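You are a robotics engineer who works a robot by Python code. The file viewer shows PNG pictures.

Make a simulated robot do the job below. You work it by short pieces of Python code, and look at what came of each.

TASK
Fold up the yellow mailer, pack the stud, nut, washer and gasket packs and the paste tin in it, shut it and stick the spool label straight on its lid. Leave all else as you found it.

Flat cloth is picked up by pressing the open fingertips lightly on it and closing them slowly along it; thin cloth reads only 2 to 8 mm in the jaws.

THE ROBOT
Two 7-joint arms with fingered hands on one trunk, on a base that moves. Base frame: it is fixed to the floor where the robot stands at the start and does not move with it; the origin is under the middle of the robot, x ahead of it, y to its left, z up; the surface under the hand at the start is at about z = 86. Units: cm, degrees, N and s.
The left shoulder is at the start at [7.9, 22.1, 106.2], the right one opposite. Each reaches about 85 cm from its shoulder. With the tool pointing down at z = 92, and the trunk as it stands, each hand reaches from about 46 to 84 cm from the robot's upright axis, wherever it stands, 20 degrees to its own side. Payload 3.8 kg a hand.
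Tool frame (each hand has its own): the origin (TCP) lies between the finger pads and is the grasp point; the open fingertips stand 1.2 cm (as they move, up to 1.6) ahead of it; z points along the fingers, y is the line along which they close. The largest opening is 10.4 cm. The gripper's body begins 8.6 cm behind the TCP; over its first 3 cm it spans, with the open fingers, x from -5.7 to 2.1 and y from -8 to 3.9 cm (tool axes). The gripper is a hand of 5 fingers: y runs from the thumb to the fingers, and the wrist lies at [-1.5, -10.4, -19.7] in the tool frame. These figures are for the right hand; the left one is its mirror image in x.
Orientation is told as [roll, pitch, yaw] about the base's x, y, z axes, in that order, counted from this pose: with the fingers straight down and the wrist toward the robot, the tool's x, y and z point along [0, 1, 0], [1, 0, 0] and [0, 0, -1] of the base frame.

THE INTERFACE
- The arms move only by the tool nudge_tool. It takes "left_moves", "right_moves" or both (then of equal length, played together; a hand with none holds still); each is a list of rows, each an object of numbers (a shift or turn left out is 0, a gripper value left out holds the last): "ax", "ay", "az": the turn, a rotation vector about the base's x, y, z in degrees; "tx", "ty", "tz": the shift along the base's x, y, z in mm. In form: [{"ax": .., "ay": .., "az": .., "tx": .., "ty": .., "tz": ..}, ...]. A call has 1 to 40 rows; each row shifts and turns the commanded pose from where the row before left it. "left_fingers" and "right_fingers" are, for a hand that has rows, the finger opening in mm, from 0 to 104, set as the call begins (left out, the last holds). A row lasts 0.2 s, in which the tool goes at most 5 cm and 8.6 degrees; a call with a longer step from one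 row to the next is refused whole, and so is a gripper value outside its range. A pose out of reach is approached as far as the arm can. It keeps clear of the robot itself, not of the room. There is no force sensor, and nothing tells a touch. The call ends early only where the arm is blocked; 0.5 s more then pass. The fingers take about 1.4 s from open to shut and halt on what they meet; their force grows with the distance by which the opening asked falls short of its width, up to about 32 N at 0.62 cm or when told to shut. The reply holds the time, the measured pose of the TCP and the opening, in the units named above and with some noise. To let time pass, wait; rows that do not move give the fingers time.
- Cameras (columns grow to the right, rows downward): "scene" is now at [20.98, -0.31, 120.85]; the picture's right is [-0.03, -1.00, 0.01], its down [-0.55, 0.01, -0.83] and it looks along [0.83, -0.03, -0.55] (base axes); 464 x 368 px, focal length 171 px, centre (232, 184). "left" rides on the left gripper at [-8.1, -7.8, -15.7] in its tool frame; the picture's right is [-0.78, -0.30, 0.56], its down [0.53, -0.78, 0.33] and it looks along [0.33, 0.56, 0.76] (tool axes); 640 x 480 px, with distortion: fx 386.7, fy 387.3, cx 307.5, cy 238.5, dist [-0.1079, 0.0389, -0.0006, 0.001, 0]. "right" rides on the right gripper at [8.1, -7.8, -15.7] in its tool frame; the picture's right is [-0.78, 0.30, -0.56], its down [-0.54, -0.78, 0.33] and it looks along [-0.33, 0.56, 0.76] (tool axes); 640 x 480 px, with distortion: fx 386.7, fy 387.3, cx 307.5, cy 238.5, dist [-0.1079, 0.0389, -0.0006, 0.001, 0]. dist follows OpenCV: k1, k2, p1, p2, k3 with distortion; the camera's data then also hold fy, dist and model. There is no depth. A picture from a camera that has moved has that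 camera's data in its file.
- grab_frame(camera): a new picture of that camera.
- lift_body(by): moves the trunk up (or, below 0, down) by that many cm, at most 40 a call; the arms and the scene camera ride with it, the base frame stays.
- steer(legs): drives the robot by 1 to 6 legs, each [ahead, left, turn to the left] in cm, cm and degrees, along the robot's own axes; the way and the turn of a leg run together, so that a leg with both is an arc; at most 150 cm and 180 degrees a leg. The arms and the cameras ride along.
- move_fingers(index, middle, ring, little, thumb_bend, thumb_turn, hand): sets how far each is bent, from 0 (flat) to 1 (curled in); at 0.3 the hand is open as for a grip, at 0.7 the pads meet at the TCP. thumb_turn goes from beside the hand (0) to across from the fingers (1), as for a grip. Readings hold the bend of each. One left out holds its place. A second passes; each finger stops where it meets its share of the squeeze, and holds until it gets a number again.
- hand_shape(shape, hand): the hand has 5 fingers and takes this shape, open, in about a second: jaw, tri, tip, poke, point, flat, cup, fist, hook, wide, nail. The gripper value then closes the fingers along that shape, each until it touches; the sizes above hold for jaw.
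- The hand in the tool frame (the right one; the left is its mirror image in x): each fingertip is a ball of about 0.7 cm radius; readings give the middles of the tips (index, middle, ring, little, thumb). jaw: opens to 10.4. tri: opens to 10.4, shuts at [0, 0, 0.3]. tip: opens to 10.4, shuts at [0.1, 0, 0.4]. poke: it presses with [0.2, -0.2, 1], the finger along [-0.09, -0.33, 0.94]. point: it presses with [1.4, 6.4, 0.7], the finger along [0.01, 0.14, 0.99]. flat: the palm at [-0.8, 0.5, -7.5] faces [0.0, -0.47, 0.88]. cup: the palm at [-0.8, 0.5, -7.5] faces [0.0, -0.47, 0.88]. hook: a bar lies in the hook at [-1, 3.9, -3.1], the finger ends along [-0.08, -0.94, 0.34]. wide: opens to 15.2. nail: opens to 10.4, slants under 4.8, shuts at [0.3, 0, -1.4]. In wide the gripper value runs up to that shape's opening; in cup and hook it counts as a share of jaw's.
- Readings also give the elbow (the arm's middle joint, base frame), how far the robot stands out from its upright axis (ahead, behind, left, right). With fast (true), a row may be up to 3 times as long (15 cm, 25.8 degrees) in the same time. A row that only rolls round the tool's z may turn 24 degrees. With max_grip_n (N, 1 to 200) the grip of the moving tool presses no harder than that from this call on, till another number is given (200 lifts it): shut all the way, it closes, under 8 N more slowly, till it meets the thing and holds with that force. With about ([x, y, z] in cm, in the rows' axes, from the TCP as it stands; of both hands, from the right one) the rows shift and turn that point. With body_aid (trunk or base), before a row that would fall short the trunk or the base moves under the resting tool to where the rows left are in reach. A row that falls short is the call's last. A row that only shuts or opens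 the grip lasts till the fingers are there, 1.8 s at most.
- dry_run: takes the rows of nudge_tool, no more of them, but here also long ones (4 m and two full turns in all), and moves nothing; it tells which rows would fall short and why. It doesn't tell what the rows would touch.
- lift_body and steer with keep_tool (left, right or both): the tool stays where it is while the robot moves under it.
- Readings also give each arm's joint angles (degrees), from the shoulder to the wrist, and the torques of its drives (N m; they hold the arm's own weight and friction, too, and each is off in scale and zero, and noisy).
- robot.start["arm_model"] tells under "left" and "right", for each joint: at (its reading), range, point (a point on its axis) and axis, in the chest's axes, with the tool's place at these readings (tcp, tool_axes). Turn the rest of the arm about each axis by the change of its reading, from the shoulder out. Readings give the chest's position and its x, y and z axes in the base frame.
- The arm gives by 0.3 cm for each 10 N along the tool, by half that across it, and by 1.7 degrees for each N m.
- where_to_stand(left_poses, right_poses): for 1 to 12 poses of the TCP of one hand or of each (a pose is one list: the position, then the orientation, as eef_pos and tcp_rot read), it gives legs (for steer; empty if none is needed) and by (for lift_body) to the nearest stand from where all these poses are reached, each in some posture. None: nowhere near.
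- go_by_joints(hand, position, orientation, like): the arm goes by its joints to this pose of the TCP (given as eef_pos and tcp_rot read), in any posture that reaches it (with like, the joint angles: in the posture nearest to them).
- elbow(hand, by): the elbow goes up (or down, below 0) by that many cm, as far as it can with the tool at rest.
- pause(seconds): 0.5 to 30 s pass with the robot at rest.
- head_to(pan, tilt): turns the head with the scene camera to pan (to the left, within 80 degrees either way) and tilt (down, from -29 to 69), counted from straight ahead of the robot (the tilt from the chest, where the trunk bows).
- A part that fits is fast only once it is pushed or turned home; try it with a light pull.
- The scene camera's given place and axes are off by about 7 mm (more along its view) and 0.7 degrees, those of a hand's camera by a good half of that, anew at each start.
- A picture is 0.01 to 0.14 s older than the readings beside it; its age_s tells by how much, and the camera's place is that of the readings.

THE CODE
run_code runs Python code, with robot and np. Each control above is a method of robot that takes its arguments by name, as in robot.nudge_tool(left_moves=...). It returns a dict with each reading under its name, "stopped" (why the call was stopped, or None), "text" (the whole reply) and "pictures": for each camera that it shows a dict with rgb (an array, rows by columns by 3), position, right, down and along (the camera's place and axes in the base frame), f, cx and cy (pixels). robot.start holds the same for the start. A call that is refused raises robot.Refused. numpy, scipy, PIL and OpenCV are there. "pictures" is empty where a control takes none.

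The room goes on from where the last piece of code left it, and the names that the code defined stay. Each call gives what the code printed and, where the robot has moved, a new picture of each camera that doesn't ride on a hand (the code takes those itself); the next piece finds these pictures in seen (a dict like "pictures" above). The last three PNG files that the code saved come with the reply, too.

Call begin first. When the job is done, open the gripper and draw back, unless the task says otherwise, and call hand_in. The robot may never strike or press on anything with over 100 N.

Request:
begin()

```text
The code runs in /workdir/runs/start0.
t: 0.0
left_eef_pos: [44.18, 19.54, 114.23]
left_tcp_rot: [0.0, 0.0, 0.0]
left_opening: 10.39
left_shape: jaw
left_bend: [0.3, 0.3, 0.3, 0.3, 0.3, 0.97]
left_fingertips: [[-0.59, 5.78, 0.3], [1.15, 5.91, 0.42], [2.82, 6.03, -0.06], [4.25, 5.7, -1.89], [0.04, -5.91, 0.3]]
left_joint angles: [114.0, 52.8, -47.3, 116.4, 83.9, -115.2, 56.2]
left_joint torques: [8.41, -0.94, 4.43, -2.14, -0.42, 0.63, 0.0]
left_elbow: [26.57, 44.05, 111.74]
right_eef_pos: [49.36, -19.39, 110.21]
right_tcp_rot: [0.1, 0.1, -0.1]
right_opening: 10.36
right_shape: jaw
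right_bend: [0.3, 0.3, 0.3, 0.3, 0.3, 0.97]
right_fingertips: [[0.66, 5.77, 0.37], [-1.13, 5.8, 0.39], [-2.75, 5.88, -0.01], [-4.29, 5.75, -1.89], [0.01, -5.87, 0.23]]
right_joint angles: [0.0, 130.4, 44.7, 113.3, 108.1, -68.9, 50.4]
right_joint torques: [8.86, 5.64, 6.43, -4.88, -0.51, 0.39, -0.01]
right_elbow: [15.2, -42.89, 125.67]
trunk travel left (down, up): [-15.0, 30.6]
robot x, y, heading: [0.2, -0.26, -0.1]
stands out: [57.1, 34.1, 51.9, 50.9]
chest position: [4.11, -0.01, 107.16]
chest axes: [[0.97, 0.0, -0.243], [0.0, 1.0, 0.0], [0.243, 0.0, 0.97]]
head pan, tilt: [-1.8, 19.4]
at 0 s; pictures: scene
```

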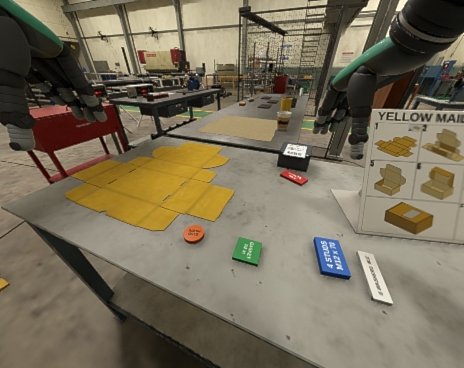

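```python
from PIL import Image
import cv2, json
print(robot.start.keys())
for k,v in robot.start.items():
    if k not in('pictures','text'): print(k, v)
def save(p,name,scale=1):
    im=Image.fromarray(p['rgb'])
    if scale!=1: im=im.resize((int(im.width*scale),int(im.height*scale)),Image.LANCZOS)
    im.save(name)
p=robot.start['pictures']['scene']
print({k:v for k,v in p.items() if k!='rgb'})
save(p,'s.png',3)
r=robot.grab_frame(camera='left'); print(r.keys()); L=r['pictures']['left']; save(L,'l.png',1.5)
print({k:v for k,v in L.items() if k!='rgb'})
r=robot.grab_frame(camera='right'); R=r['pictures']['right']; save(R,'r.png',1.5)
```

```text
dict_keys(['stopped', 'text', 't', 'left_eef_pos', 'left_tcp_rot', 'left_opening', 'left_shape', 'left_bend', 'left_fingertips', 'left_joint angles', 'left_joint torques', 'left_elbow', 'right_eef_pos', 'right_tcp_rot', 'right_opening', 'right_shape', 'right_bend', 'right_fingertips', 'right_joint angles', 'right_joint torques', 'right_elbow', 'trunk travel left (down, up)', 'robot x, y, heading', 'stands out', 'chest position', 'chest axes', 'head pan, tilt', 'pictures', 'arm_model'])
stopped None
t 0.0
left_eef_pos [44.18, 19.54, 114.23]
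left_tcp_rot [0.0, 0.0, 0.0]
left_opening 10.39
left_shape jaw
left_bend [0.3, 0.3, 0.3, 0.3, 0.3, 0.97]
left_fingertips [[-0.59, 5.78, 0.3], [1.15, 5.91, 0.42], [2.82, 6.03, -0.06], [4.25, 5.7, -1.89], [0.04, -5.91, 0.3]]
left_joint angles [114.0, 52.8, -47.3, 116.4, 83.9, -115.2, 56.2]
left_joint torques [8.41, -0.94, 4.43, -2.14, -0.42, 0.63, 0.0]
left_elbow [26.57, 44.05, 111.74]
right_eef_pos [49.36, -19.39, 110.21]
right_tcp_rot [0.1, 0.1, -0.1]
right_opening 10.36
right_shape jaw
right_bend [0.3, 0.3, 0.3, 0.3, 0.3, 0.97]
right_fingertips [[0.66, 5.77, 0.37], [-1.13, 5.8, 0.39], [-2.75, 5.88, -0.01], [-4.29, 5.75, -1.89], [0.01, -5.87, 0.23]]
right_joint angles [0.0, 130.4, 44.7, 113.3, 108.1, -68.9, 50.4]
right_joint torques [8.86, 5.64, 6.43, -4.88, -0.51, 0.39, -0.01]
right_elbow [15.2, -42.89, 125.67]
trunk travel left (down, up) [-15.0, 30.6]
robot x, y, heading [0.2, -0.26, -0.1]
stands out [57.1, 34.1, 51.9, 50.9]
chest position [4.11, -0.01, 107.16]
chest axes [[0.97, 0.0, -0.243], [0.0, 1.0, 0.0], [0.243, 0.0, 0.97]]
head pan, tilt [-1.8, 19.4]
arm_model {'left': {'at': [114.02, 52.8, -47.28, 116.38, 83.92, -115.17, 56.17], 'range': [[-66.0, 170.0], [-23.0, 147.0], [-147.0, 147.0], [2.0, 144.0], [-164.0, 164.0], [-115.0, 115.0], [-172.0, 172.0]], 'point': [[3.97, 15.21, 0.02], [3.97, 22.11, 0.02], [8.8, 29.09, 2.18], [20.86, 44.05, 9.75], [22.51, 37.69, 18.45], [22.2, 20.92, 33.15], [26.47, 20.92, 29.69]], 'axis': [[0.0, -1.0, 0.0], [-0.4072, 0.0, 0.9133], [-0.5522, -0.7965, -0.2462], [0.7927, -0.4102, -0.4509], [0.0141, 0.7518, -0.6592], [-0.5221, -0.5568, -0.6461], [-0.7778, 0.0, 0.6285]], 'slides': [False, False, False, False, False, False, False], 'tcp': [37.12, 19.42, 16.55], 'tool_axes': [[0.0, 1.0, 0.0], [0.97, 0.0, 0.243], [0.243, 0.0, -0.97]]}, 'right':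 {'at': [-0.02, 130.44, 44.68, 113.26, 108.1, -68.88, 50.42], 'range': [[-66.0, 170.0], [-23.0, 147.0], [-147.0, 147.0], [2.0, 144.0], [-164.0, 164.0], [-115.0, 115.0], [-172.0, 172.0]], 'point': [[3.97, -15.21, 0.02], [3.97, -22.11, 0.02], [3.97, -28.78, 5.7], [6.07, -42.99, 20.54], [13.76, -36.97, 25.4], [28.33, -20.92, 30.65], [32.6, -20.92, 27.19]], 'axis': [[0.0, -1.0, 0.0], [-1.0, 0.0, 0.0], [0.0, -0.7611, 0.6486], [-0.7031, 0.4612, 0.5412], [0.6533, 0.7196, 0.2354], [0.4854, -0.6367, 0.5992], [0.7774, 0.0007, -0.629]], 'slides': [False, False, False, False, False, False, False], 'tcp': [43.24, -19.41, 14.05], 'tool_axes': [[-0.0009, 1.0, 0.0], [0.9702, 0.0008, 0.2423], [0.2423, 0.0002, -0.9702]]}}
{'position': array([ 20.98,  -0.31, 120.85]), 'right': array([-0.0307, -0.9995,  0.0077]), 'down': array([-0.5519,  0.0105, -0.8338]), 'along': array([ 0.8333, -0.0298, -0.552 ]), 'f': 170.8, 'cx': 232.0, 'cy': 184.0, 'age_s': 0.027}
dict_keys(['stopped', 'text', 'taken', 'pictures'])
{'position': array([ 36.35,  11.21, 129.79]), 'right': array([-0.2957, -0.7769, -0.556 ]), 'down': array([-0.7778,  0.5336, -0.332 ]), 'along': array([ 0.5546,  0.3343, -0.762 ]), 'f': 386.7, 'cx': 307.5, 'cy': 238.5, 'fy': 387.3, 'dist': array([-0.1079,  0.0389, -0.0006,  0.001 ,  0.    ]), 'model': 'radial', 'age_s': 0.037}
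at 0 s; pictures: s.png, l.png, r.png
```

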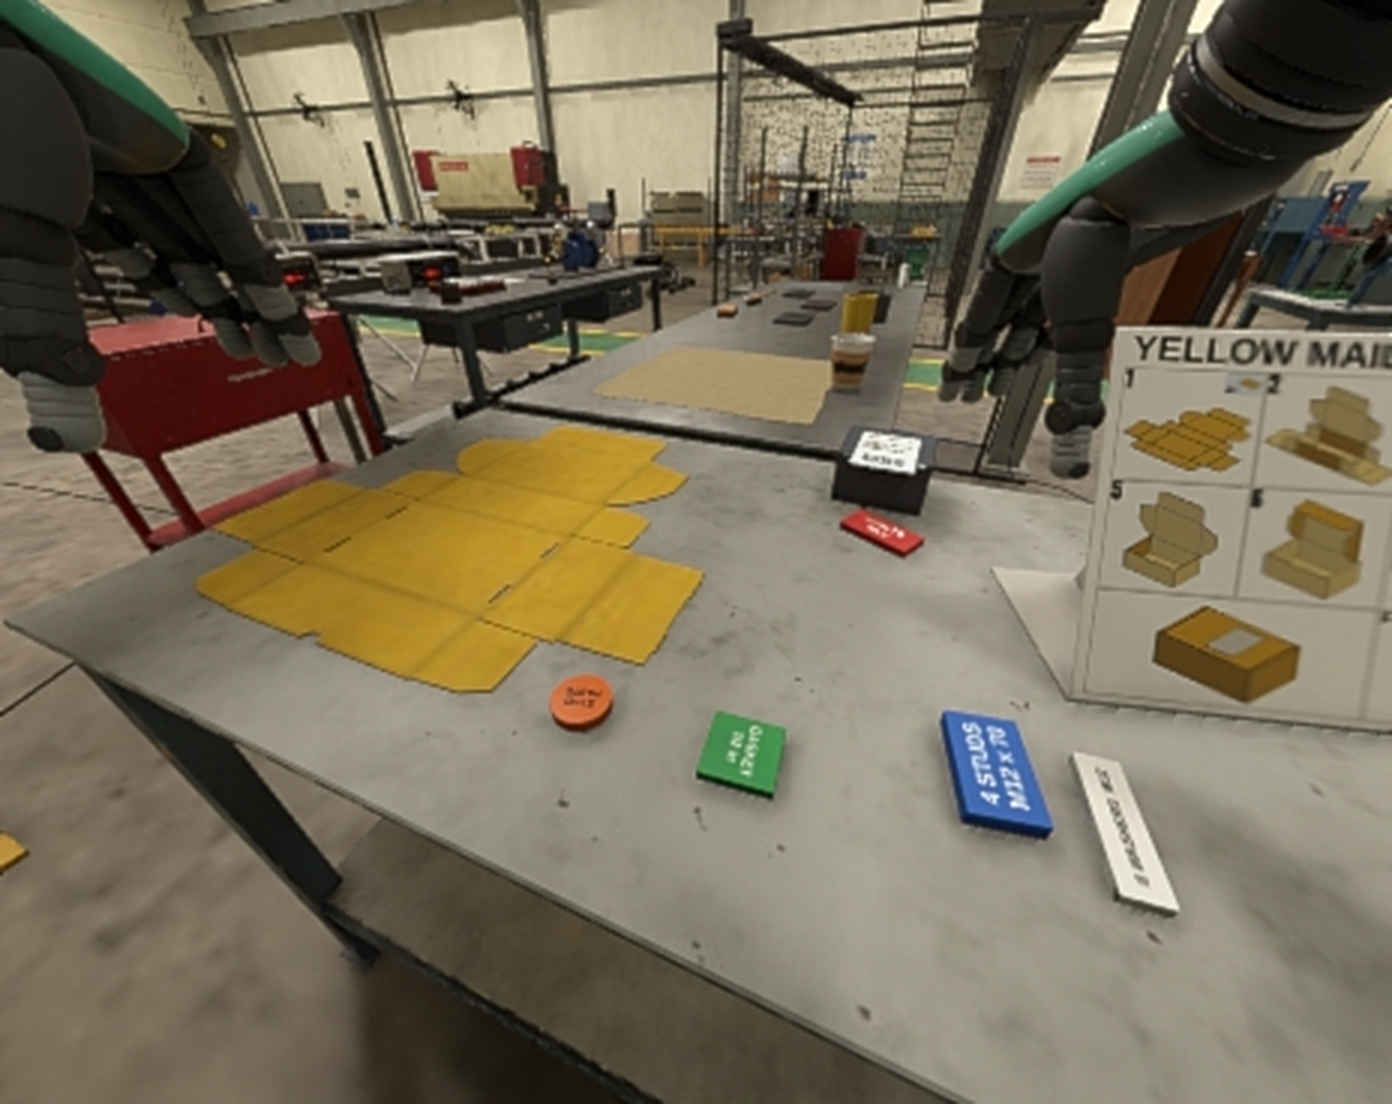

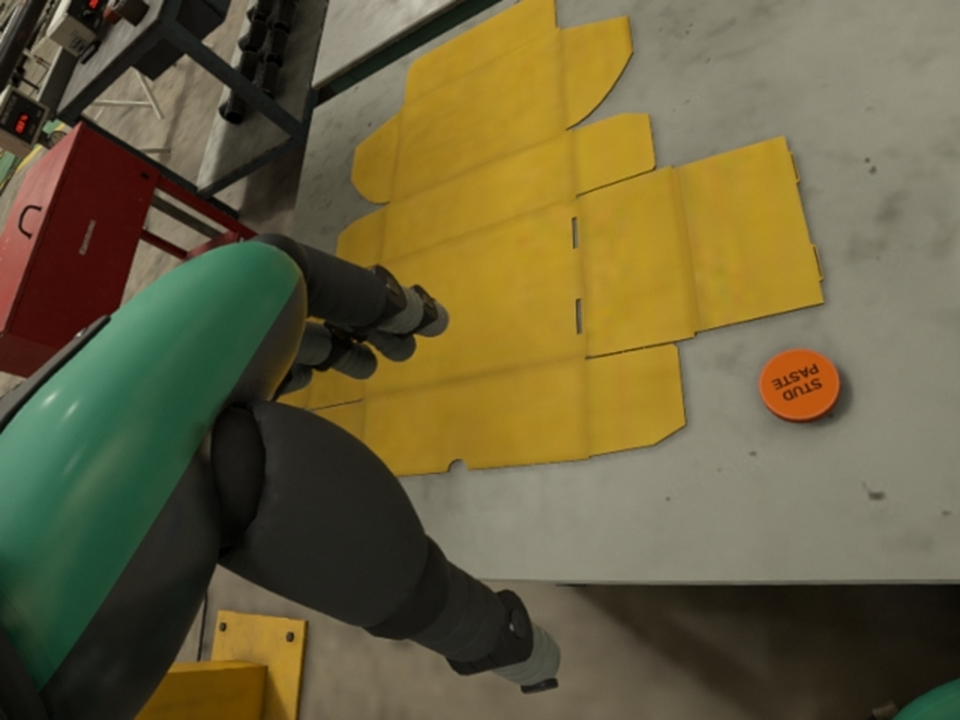

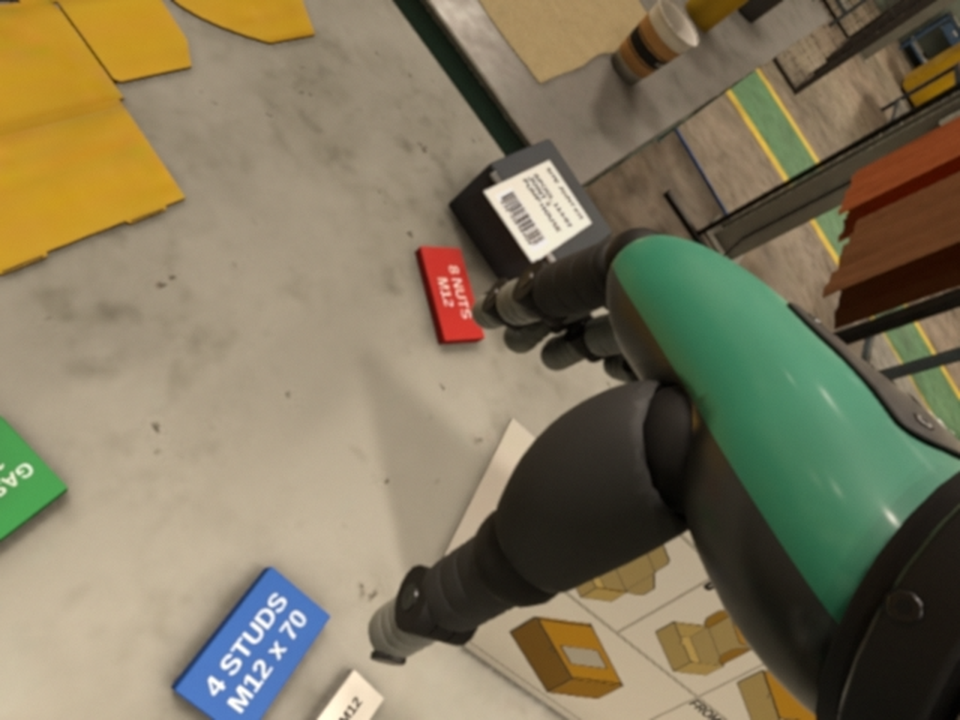

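```python
from scipy.spatial.transform import Rotation as Rot
import time
R0=np.array([[0,1,0],[1,0,0],[0,0,-1]],float).T  # columns tool x,y,z
def rpy2R(rpy): return Rot.from_euler('xyz',rpy,degrees=True).as_matrix()@R0
def R2rpy(R): return Rot.from_matrix(R@R0.T).as_euler('xyz',degrees=True)
def ray(p,u,v):
    if 'dist' in p:
        K=np.array([[p['f'],0,p['cx']],[0,p['fy'],p['cy']],[0,0,1]])
        x,y=cv2.undistortPointsIter(np.array([[[u,v]]],float),K,np.array(p['dist']),None,None,(3,50,1e-9))[0,0]
    else: x=(u-p['cx'])/p['f']; y=(v-p['cy'])/p['f']
    d=p['along']+x*p['right']+y*p['down']; return d/np.linalg.norm(d)
def bp(p,u,v,z=86):
    d=ray(p,u,v); t=(z-p['position'][2])/d[2]; return p['position']+t*d
def proj(p,P):
    P=np.asarray(P,float); Q=P-p['position']
    z=Q@p['along']; x=Q@p['right']/z; y=Q@p['down']/z
    if 'dist' in p:
        k1,k2,p1,p2,k3=p['dist']; r2=x*x+y*y; f=1+k1*r2+k2*r2*r2
        xd=x*f+2*p1*x*y+p2*(r2+2*x*x); yd=y*f+p1*(r2+2*y*y)+2*p2*x*y
        u=p['f']*xd+p['cx']; v=p['fy']*yd+p['cy']
    else: u=p['f']*x+p['cx']; v=p['f']*y+p['cy']
    u=np.where(z>0,u,-1e4); v=np.where(z>0,v,-1e4)
    return np.stack([u,v],-1)
def tri(obs):
    A=np.zeros((3,3));b=np.zeros(3)
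    for p,u,v in obs:
        d=ray(p,u,v);M=np.eye(3)-np.outer(d,d);A+=M;b+=M@p['position']
    X=np.linalg.solve(A,b)
    return X,[float(np.linalg.norm(np.cross(X-p['position'],ray(p,u,v)))) for p,u,v in obs]
def cam(c): return robot.grab_frame(camera=c)['pictures'][c]
r=robot.head_to(pan=-42,tilt=22)
S=r['pictures']['scene']; print(r['text'])
im=Image.fromarray(S['rgb']); im.resize((1392,1104),Image.LANCZOS).save('s.png')
```

```text
Traceback (most recent call last):
  File "code2", line 33, in <module>
    S=r['pictures']['scene']; print(r['text'])
      ~~~~~~~~~~~~~^^^^^^^^^
KeyError: 'scene'
at 1 s; pictures: scene
```

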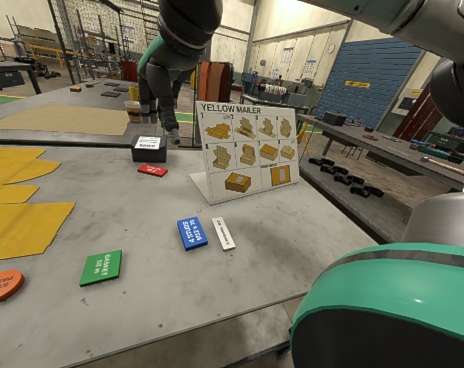

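```python
print(r['text'])
S1=seen['scene']; S0=robot.start['pictures']['scene']
def ortho(p,x0,x1,y0,y1,z=86,s=10):
    xs=np.arange(x1,x0,-1/s); ys=np.arange(y1,y0,-1/s)
    X,Y=np.meshgrid(xs,ys,indexing='ij')
    uv=proj(p,np.stack([X,Y,np.full_like(X,z)],-1)).astype(np.float32)
    return cv2.remap(p['rgb'],uv[...,0],uv[...,1],cv2.INTER_CUBIC)
def grid(im,x0,x1,y0,y1,s,step=10):
    im=im.copy()
    for x in np.arange(np.ceil(x0/step)*step,x1,step):
        v=int((x1-x)*s); cv2.line(im,(0,v),(im.shape[1],v),(0,255,255),1); cv2.putText(im,'%g'%x,(2,v-2),0,0.45,(255,0,0),1)
    for y in np.arange(np.ceil(y0/step)*step,y1,step):
        u=int((y1-y)*s); cv2.line(im,(u,0),(u,im.shape[0]),(0,255,255),1); cv2.putText(im,'%g'%y,(u+2,12),0,0.45,(255,0,0),1)
    return im
b=(15,125,-75,75)
Image.fromarray(grid(ortho(S0,*b,s=8),*b,8)).save('o1.png')
Image.fromarray(grid(ortho(L,*b,s=8),*b,8)).save('o2.png')
Image.fromarray(grid(ortho(S1,*b,s=8),*b,8)).save('o3.png')
```

```text
t: 1.5
left_eef_pos: [44.17, 19.54, 114.24]
left_tcp_rot: [0.0, 0.0, 0.0]
left_opening: 10.39
left_shape: jaw
left_bend: [0.3, 0.3, 0.3, 0.3, 0.3, 0.97]
left_fingertips: [[-0.59, 5.78, 0.3], [1.15, 5.91, 0.42], [2.82, 6.03, -0.06], [4.25, 5.7, -1.89], [0.04, -5.91, 0.3]]
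left_joint angles: [114.0, 52.8, -47.3, 116.4, 83.9, -115.2, 56.2]
left_joint torques: [8.66, -0.81, 4.59, -2.07, -0.47, 0.6, 0.03]
left_elbow: [26.57, 44.05, 111.74]
right_eef_pos: [49.36, -19.39, 110.22]
right_tcp_rot: [0.1, 0.1, -0.1]
right_opening: 10.36
right_shape: jaw
right_bend: [0.3, 0.3, 0.3, 0.3, 0.3, 0.97]
right_fingertips: [[0.66, 5.77, 0.37], [-1.13, 5.8, 0.39], [-2.75, 5.88, -0.01], [-4.29, 5.75, -1.89], [0.01, -5.87, 0.23]]
right_joint angles: [0.0, 130.4, 44.7, 113.3, 108.1, -68.9, 50.4]
right_joint torques: [8.87, 5.79, 6.37, -5.02, -0.48, 0.37, 0.0]
right_elbow: [15.2, -42.89, 125.67]
trunk travel left (down, up): [-15.0, 30.6]
robot x, y, heading: [0.2, -0.26, -0.1]
stands out: [57.1, 34.1, 51.9, 50.9]
chest position: [4.11, -0.01, 107.17]
chest axes: [[0.97, 0.0, -0.243], [0.0, 1.0, 0.0], [0.243, 0.0, 0.97]]
head pan, tilt: [-42.0, 22.0]
at 1 s; pictures: o1.png, o2.png, o3.png
```

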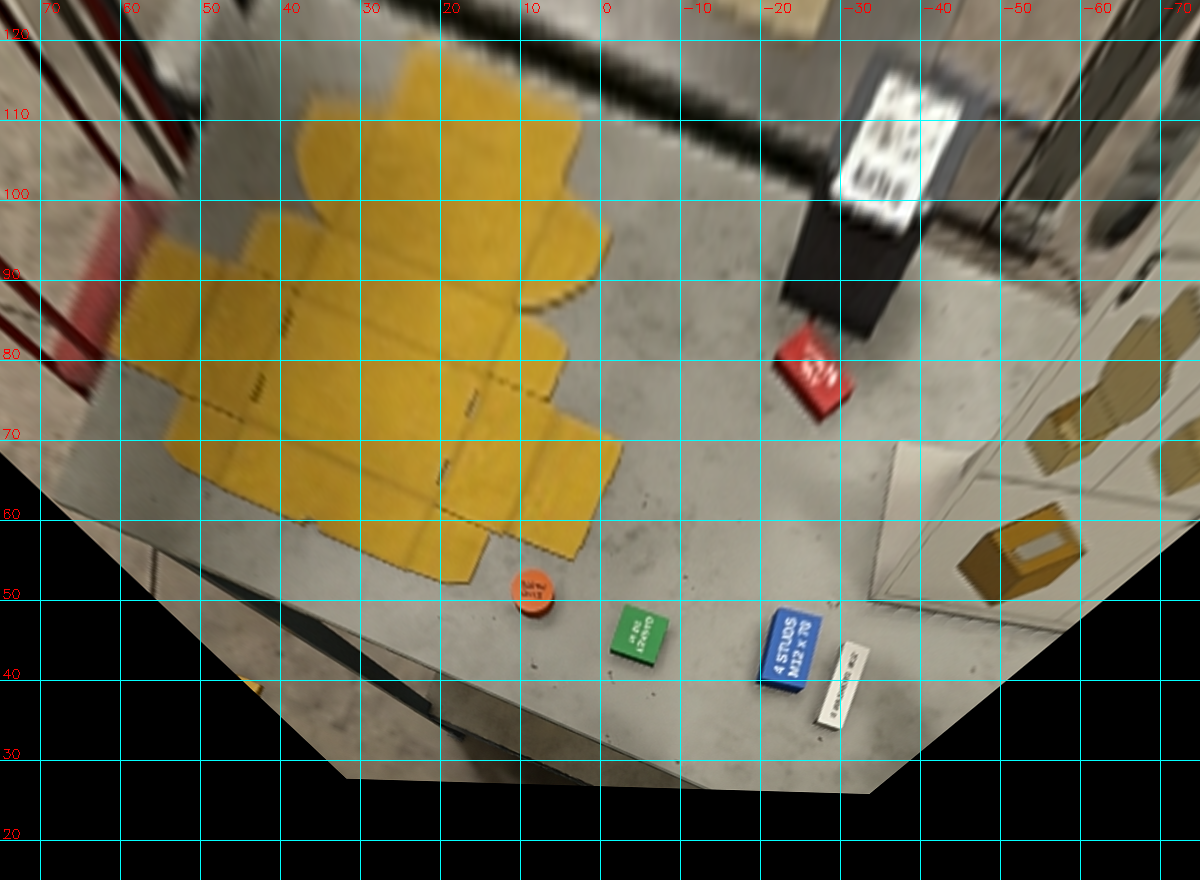

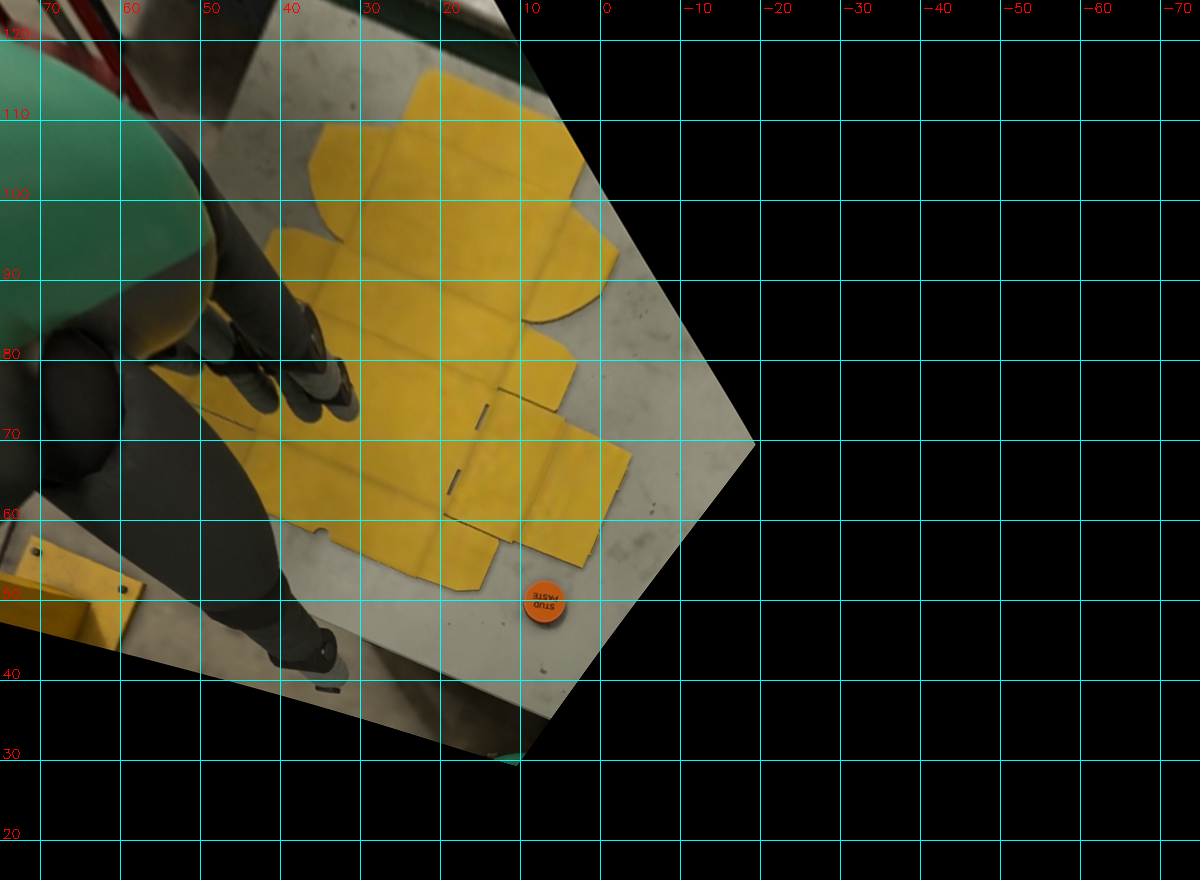

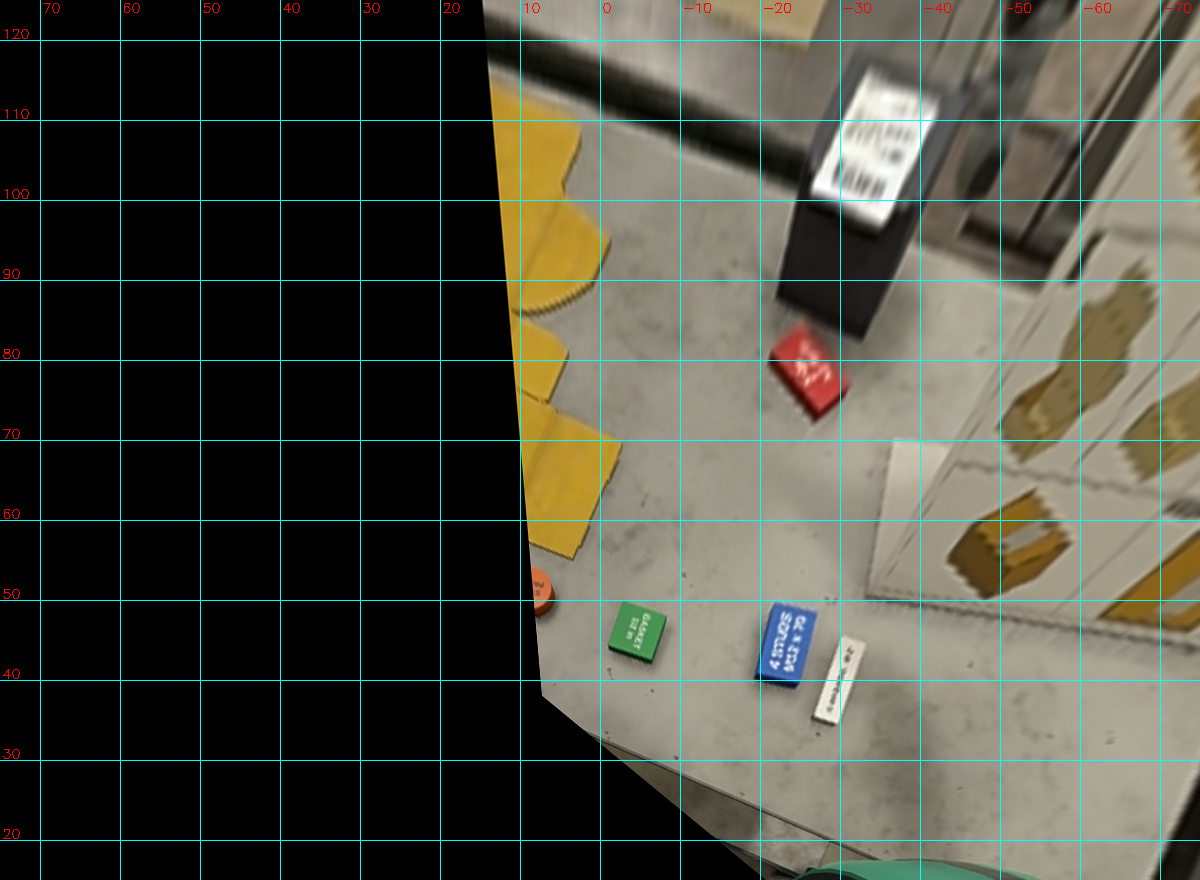

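```python
ST={}
def upd(r):
    global ST
    if 'left_eef_pos' in r: ST=r
    return r
upd(r)
def pose(h): return np.array(ST[h+'_eef_pos'],float), rpy2R(ST[h+'_tcp_rot'])
def brief(r=None):
    r=r or ST
    print('t',r['t'],'stop',r['stopped'])
    for h in('left','right'): print(' ',h,r[h+'_eef_pos'],r[h+'_tcp_rot'],'open',r[h+'_opening'],r[h+'_shape'],'q',r[h+'_joint angles'])
def mkrows(p0,Ra,wps,step=3.0,astep=6.0,n=None):
    rows=[]
    for (p1,Rb) in wps:
        p1=np.asarray(p1,float); Rb=Ra if Rb is None else Rb
        rv=Rot.from_matrix(Rb@Ra.T).as_rotvec(degrees=True); d=p1-p0
        k=n or max(1,int(np.ceil(max(np.linalg.norm(d)/step,np.linalg.norm(rv)/astep)-1e-6)))
        for i in range(k): rows.append(dict(tx=d[0]*10/k,ty=d[1]*10/k,tz=d[2]*10/k,ax=rv[0]/k,ay=rv[1]/k,az=rv[2]/k))
        p0,Ra=p1,Rb
    return [{k:float(v) for k,v in r.items()} for r in rows]
CAMP={'right':np.array([8.1,-7.8,-15.7]),'left':np.array([-8.1,-7.8,-15.7])}
CAMR={'right':np.array([[-0.78,0.30,-0.56],[-0.54,-0.78,0.33],[-0.33,0.56,0.76]]).T,'left':np.array([[-0.78,-0.30,0.56],[0.53,-0.78,0.33],[0.33,0.56,0.76]]).T}
for h,p in(('left',L),('right',R)):
    P=np.array(robot.start[h+'_eef_pos']);Rt=rpy2R(robot.start[h+'_tcp_rot'])
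    CAMP[h]=Rt.T@(p['position']-P); M=Rt.T@np.stack([p['right'],p['down'],p['along']],1); CAMR[h]=Rot.from_matrix(M).as_matrix(); print(CAMP[h],CAMR[h].T)
def lookpose(h,cpos,target,roll=0,up=(0,0,1),uv=None):
    cpos=np.array(cpos,float); a=np.array(target,float)-cpos; a/=np.linalg.norm(a)
    rr=np.cross(a,up); rr/=np.linalg.norm(rr); d=np.cross(a,rr)
    C=np.stack([rr,d,a],1)@Rot.from_euler('z',roll,degrees=True).as_matrix()
    if uv is not None:
        v=np.array([(uv[0]-307.5)/386.7,(uv[1]-238.5)/387.3,1]); v/=np.linalg.norm(v)
        q,_=Rot.align_vectors([[0,0,1]],[v]); C=C@q.as_matrix()
    Rt=C@CAMR[h].T
    return cpos-Rt@CAMP[h],Rt
for cp in [(22,-52,118),(25,-48,122),(20,-45,115)]:
  for roll in(-60,-30,0,30):
    P,Rt=lookpose('right',cp,(53,-54,99),roll,uv=(190,170))
    rows=mkrows(*pose('right'),[(P,Rt)])
    d=robot.dry_run(right_moves=rows)
    print(cp,roll,P.round(1),R2rpy(Rt).round(0),d['text'][:300])
```

```text
[ -8.33  -7.83 -15.56] [[-0.77684461 -0.29565369  0.55596883]
 [ 0.53363309 -0.7778235   0.33200351]
 [ 0.33428756  0.5545985   0.76201859]]
[  8.10373957  -7.86153243 -15.69218318] [[-0.77448106  0.2969523  -0.55856818]
 [-0.53722467 -0.77496671  0.33289075]
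 [-0.33401907  0.55789419  0.75972714]]
(22, -52, 118) -60 [ 36.9 -61.3 110. ] [-23. -20.  18.] every row is in reach
right fingertips at the last pose, as now bent (base frame): [[42.2, -59.0, 111.4], [42.6, -60.6, 112.0], [42.7, -62.0, 113.0], [42.0, -63.0, 115.1], [31.8, -63.1, 107.8]]
(22, -52, 118) -30 [ 34.7 -60.7 106.3] [  4. -24.  -8.] every row is in reach
right fingertips at the last pose, as now bent (base frame): [[40.2, -60.7, 108.5], [40.1, -62.4, 108.3], [39.8, -64.1, 108.6], [38.7, -65.6, 110.1], [29.4, -60.0, 103.8]]
(22, -52, 118) 0 [ 33.  -57.9 103.3] [ 30. -16. -33.] every row is in reach
right fingertips at the last pose, as now bent (base frame): [[38.1, -60.4, 105.1], [37.7, -61.8, 104.2], [36.9, -63.2, 103.7], [35.3, -64.9, 104.5], [28.4, -54.9, 101.6]]
(22, -52, 118) 30 [ 32.4 -53.9 101.8] [ 51.  -0. -51.] every row is in reach
right fingertips at the last pose, as now bent (base frame): [[36.6, -58.0, 102.2], [35.9, -58.7, 100.8], [34.8, -59.6, 99.8], [32.8, -60.9, 99.8], [28.9, -49.1, 101.7]]
(25, -48, 122) -60 [ 37.3 -59.2 112. ] [-20. -13.   9.] every row is in reach
right fingertips at the last pose, as now bent (base frame): [[43.0, -57.8, 112.9], [43.3, -59.4, 113.4], [43.3, -60.9, 114.3], [42.7, -61.7, 116.5], [31.8, -60.2, 110.6]]
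(25, -48, 122) -30 [ 34.7 -58.1 108.7] [  4. -16. -16.] every row is in reach
right fingertips at the last pose, as now bent (base frame): [[40.3, -59.0, 110.1], [40.0, -60.6, 110.0], [39.5, -62.3, 110.2], [38.4, -63.7, 111.9], [29.3, -56.5, 106.9]]
(25, -48, 122) 0 [ 33.1 -55.1 105.9] [ 27. -10. -40.] every row is in reach
right fingertips at the last pose, as now bent (base frame): [[38.0, -58.3, 106.9], [37.2, -59.6, 106.1], [36.2, -60.9, 105.7], [34.5, -62.3, 106.7], [28.8, -51.3, 104.7]]
(25, -48, 122) 30 [ 32.9 -50.9 104.6] [ 45.   5. -60.] every row is in reach
right fingertips at the last pose, as now bent (base frame): [[36.4, -55.7, 104.5], [35.4, -56.3, 103.2], [34.1, -56.9, 102.3], [31.9, -58.0, 102.6], [30.1, -45.8, 105.0]]
(20, -45, 115) -60 [ 33.5 -57.3 108.7] [-25. -25.   8.] every row is in reach
right fingertips at the last pose, as now bent (base frame): [[39.0, -56.2, 110.8], [39.0, -57.8, 111.4], [38.7, -59.2, 112.4], [37.6, -59.9, 114.4], [28.4, -58.2, 106.0]]
(20, -45, 115) -30 [ 31.9 -56.3 104.8] [  5. -30. -19.] every row is in reach
right fingertips at the last pose, as now bent (base frame): [[37.0, -57.5, 107.5], [36.6, -59.1, 107.4], [35.9, -60.7, 107.6], [34.4, -61.9, 109.0], [27.2, -54.7, 101.7]]
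(20, -45, 115) 0 [ 31.1 -53.4 101.6] [ 34. -22. -45.] every row is in reach
right fingertips at the last pose, as now bent (base frame): [[35.5, -56.8, 104.0], [34.8, -58.0, 103.1], [33.8, -59.4, 102.5], [31.9, -60.7, 103.1], [27.5, -49.5, 99.4]]
(20, -45, 115) 30 [ 31.5 -49.4 100.1] [ 55.  -5. -63.] right hand would fall short: row 8, 9, 10, 11, 12 (row 8: joint 4 at its end (1 is at the shoulder); short by 1.6 cm and 4.0 degrees; another posture of the arm reaches the last pose; with body_aid the robot looks for a place from which the rows are in reach)
right fingertips at the last pose, as no
at 1 s; pictures: scene
```

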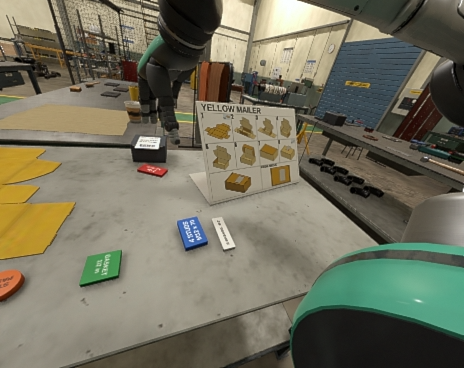

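```python
def go(h,wps,fingers=None,step=3.0,astep=6.0,quiet=False,**kw):
    if isinstance(wps,tuple): wps=[wps]
    rows=mkrows(*pose(h),wps,step,astep)
    for i in range(0,len(rows),40):
        a={h+'_moves':rows[i:i+40]}
        if fingers is not None: a[h+'_fingers']=fingers
        r=upd(robot.nudge_tool(**a,**kw))
        if r['stopped']: print('STOPPED',r['stopped']); break
    P,Rt=pose(h)
    if not quiet: print(h,P,ST[h+'_tcp_rot'],'err',(P-np.array(wps[-1][0])).round(2),'open',ST[h+'_opening'],'q',ST[h+'_joint angles'])
    return r
P,Rt=lookpose('right',(25,-48,122),(53,-54,99),0,uv=(190,170))
go('right',[((36,-28,112),None),(P,Rt)])
C=cam('right'); save(C,'r.png',2)
```

```text
right [ 33.19 -55.07 106.15] [26.8, -10.0, -40.0] err [0.07 0.01 0.2 ] open 10.35 q [-6.0, 53.1, 84.8, 119.3, 74.5, -101.2, 31.7]
at 5 s; pictures: scene, r.png
```

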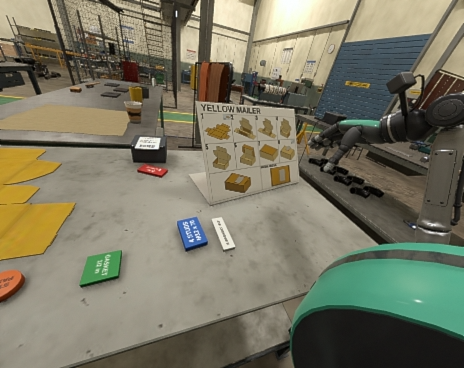

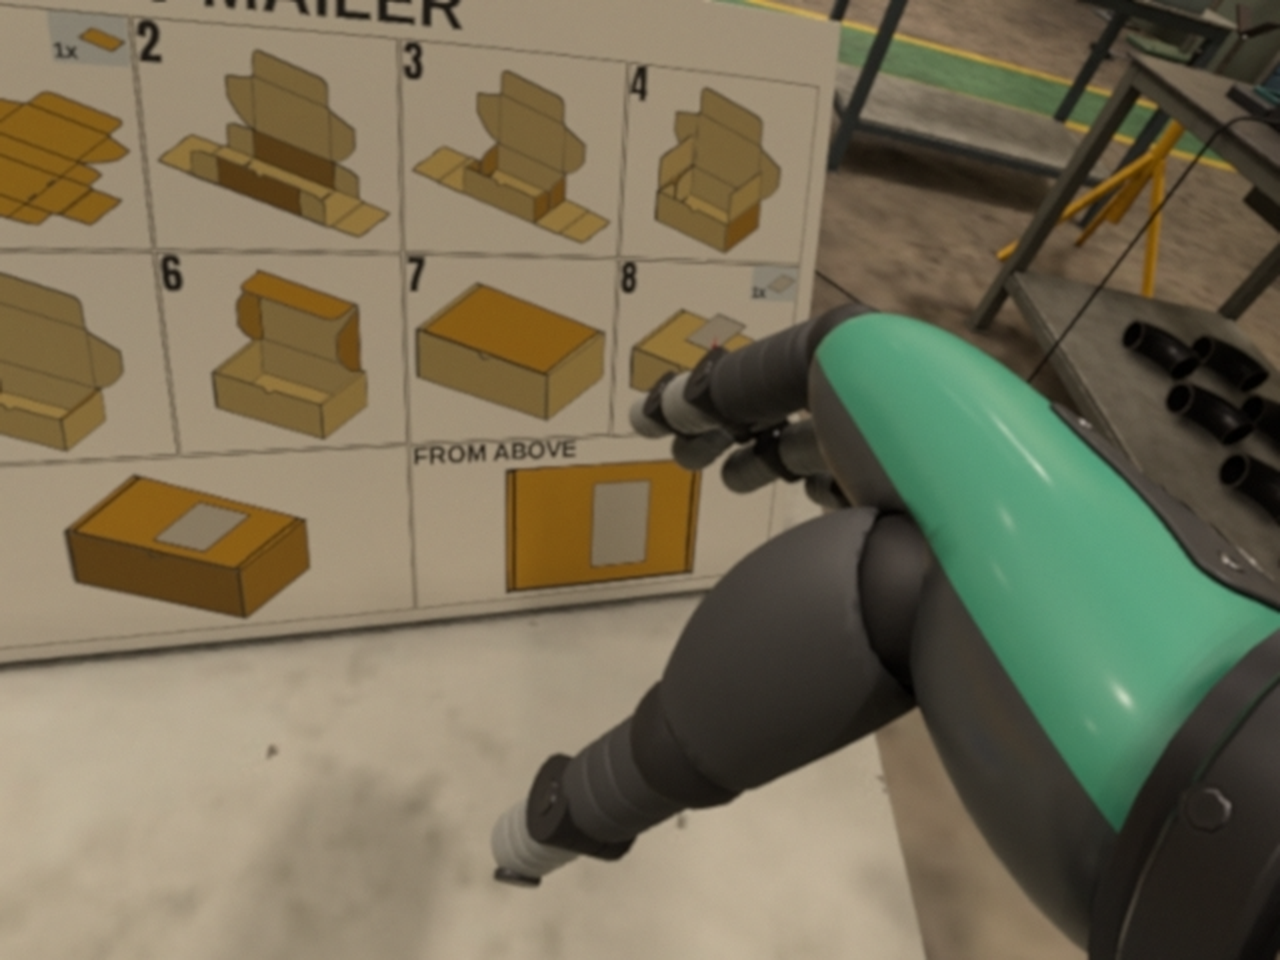

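```python
C1=C
P,Rt=lookpose('right',(26,-42,116),(53,-46,101),0,uv=(220,150))
go('right',[(P,Rt)])
C2=cam('right'); save(C2,'r.png',2)
P,Rt=lookpose('right',(24,-58,114),(49,-65,96),0,uv=(200,170))
go('right',[(P,Rt)])
C3=cam('right'); save(C3,'r2.png',2)
```

```text
right [ 36.93 -47.66 100.75] [32.4, -14.9, -34.6] err [ 0.02 -0.14 -0.27] open 10.35 q [-5.9, 38.5, 74.7, 133.3, 73.8, -88.3, 32.2]
right [ 32.9  -65.39  98.44] [30.0, -12.8, -43.5] err [-0.03  0.09 -0.13] open 10.35 q [-6.3, 45.3, 82.2, 104.2, 70.3, -87.6, 13.5]
at 8 s; pictures: scene, r.png, r2.png
```

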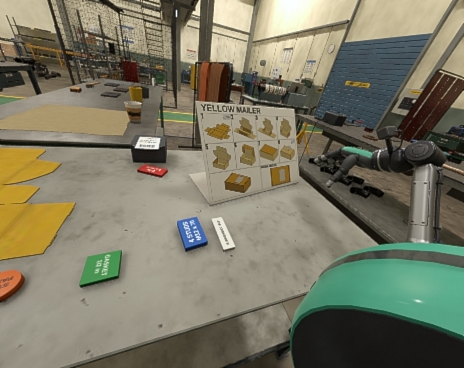

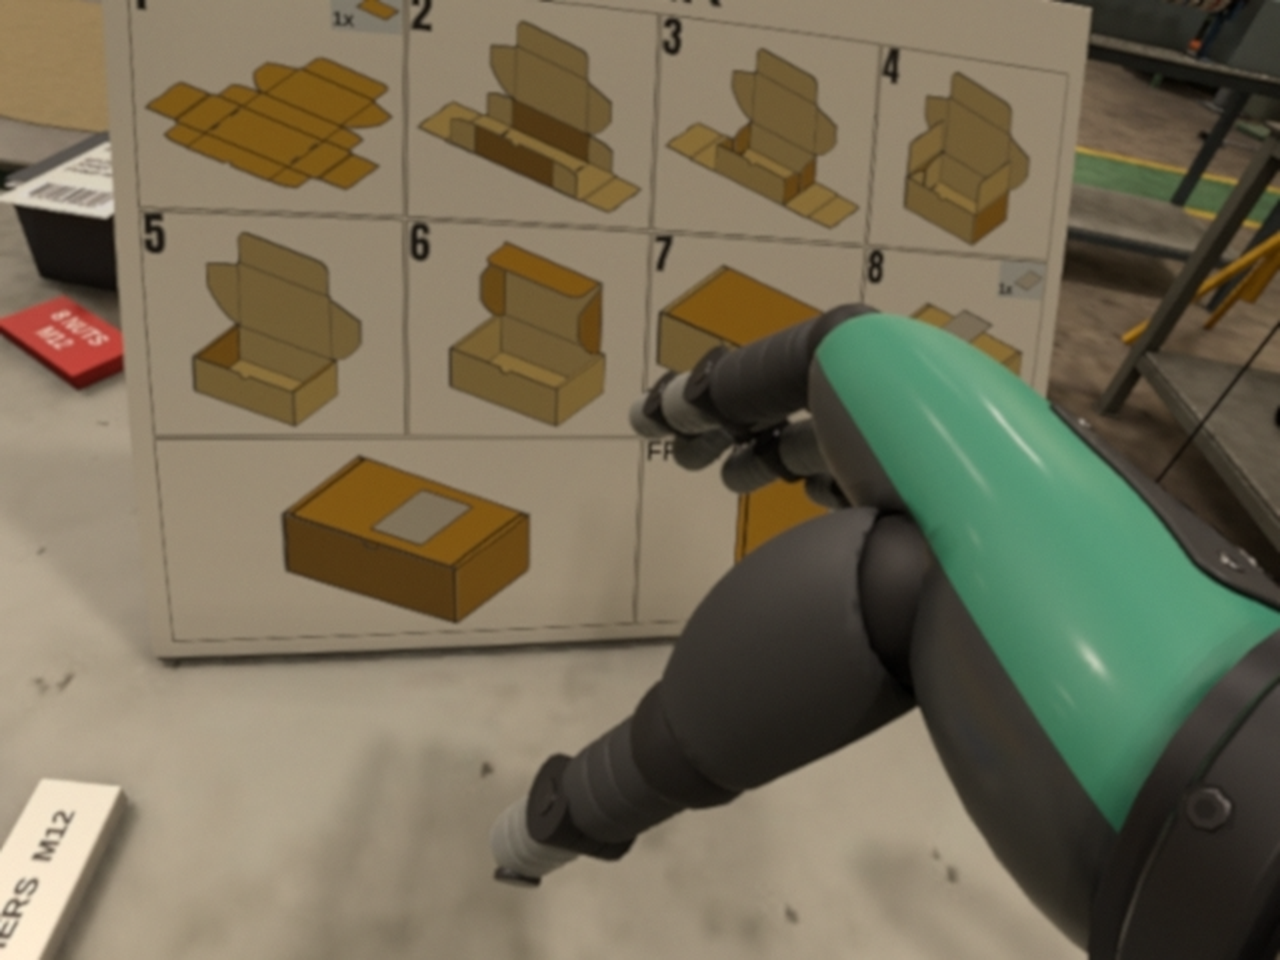

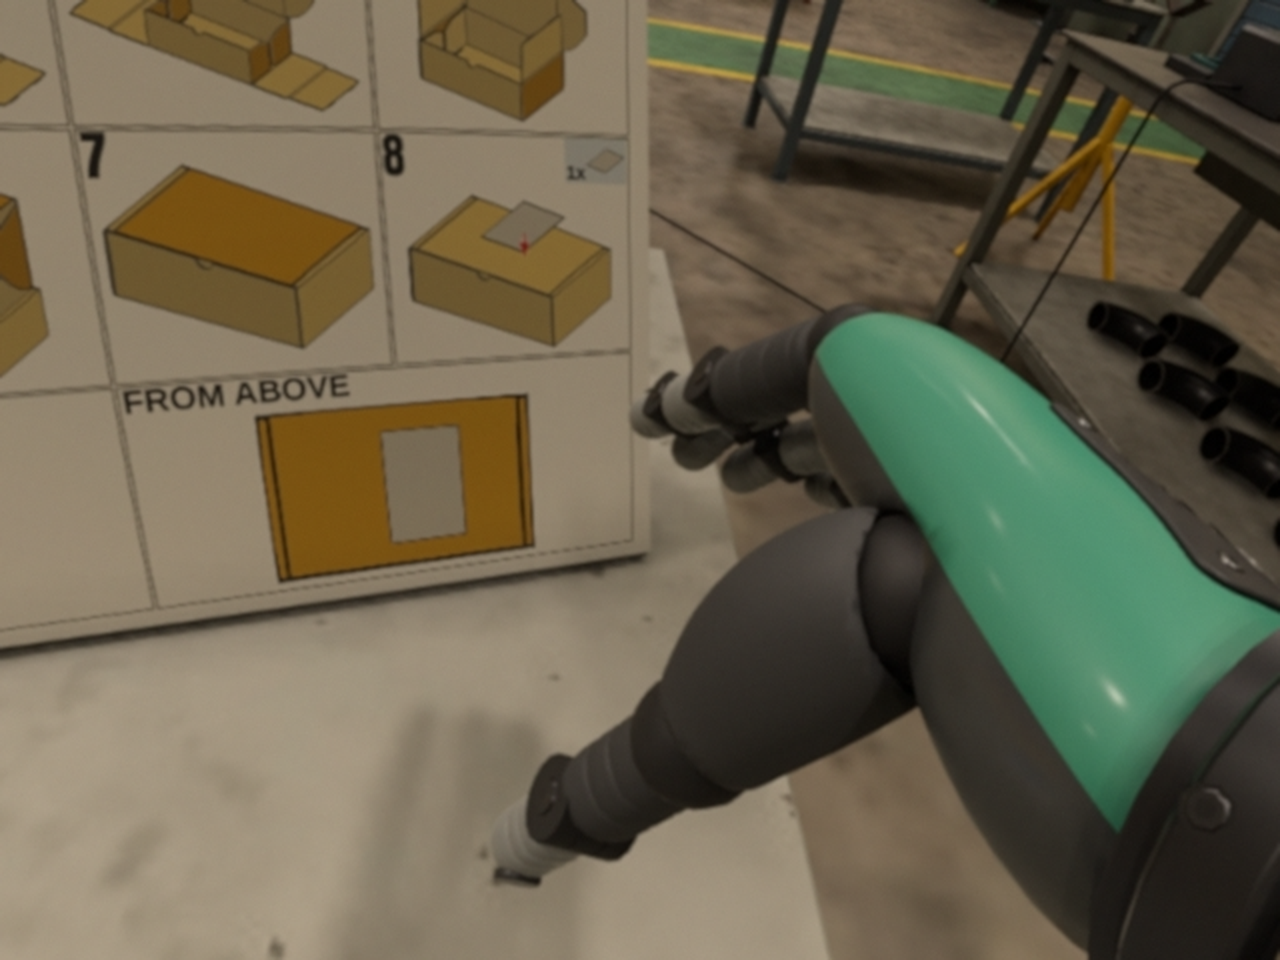

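```python
go('right',[((34,-50,112),rpy2R([10,-5,-20])),((42,-22,114),rpy2R([0,0,0]))])
upd(robot.head_to(pan=55,tilt=45))
S=cam('scene'); save(S,'s.png',2.5)
upd(robot.head_to(pan=10,tilt=65))
S=cam('scene'); save(S,'s2.png',2.5)
```

```text
right [ 42.02 -22.16 113.99] [-0.1, 0.1, 0.1] err [ 0.02 -0.16 -0.01] open 10.35 q [-17.1, 113.3, 79.1, 119.7, 102.2, -93.8, 52.4]
at 16 s; pictures: scene, s.png, s2.png
```

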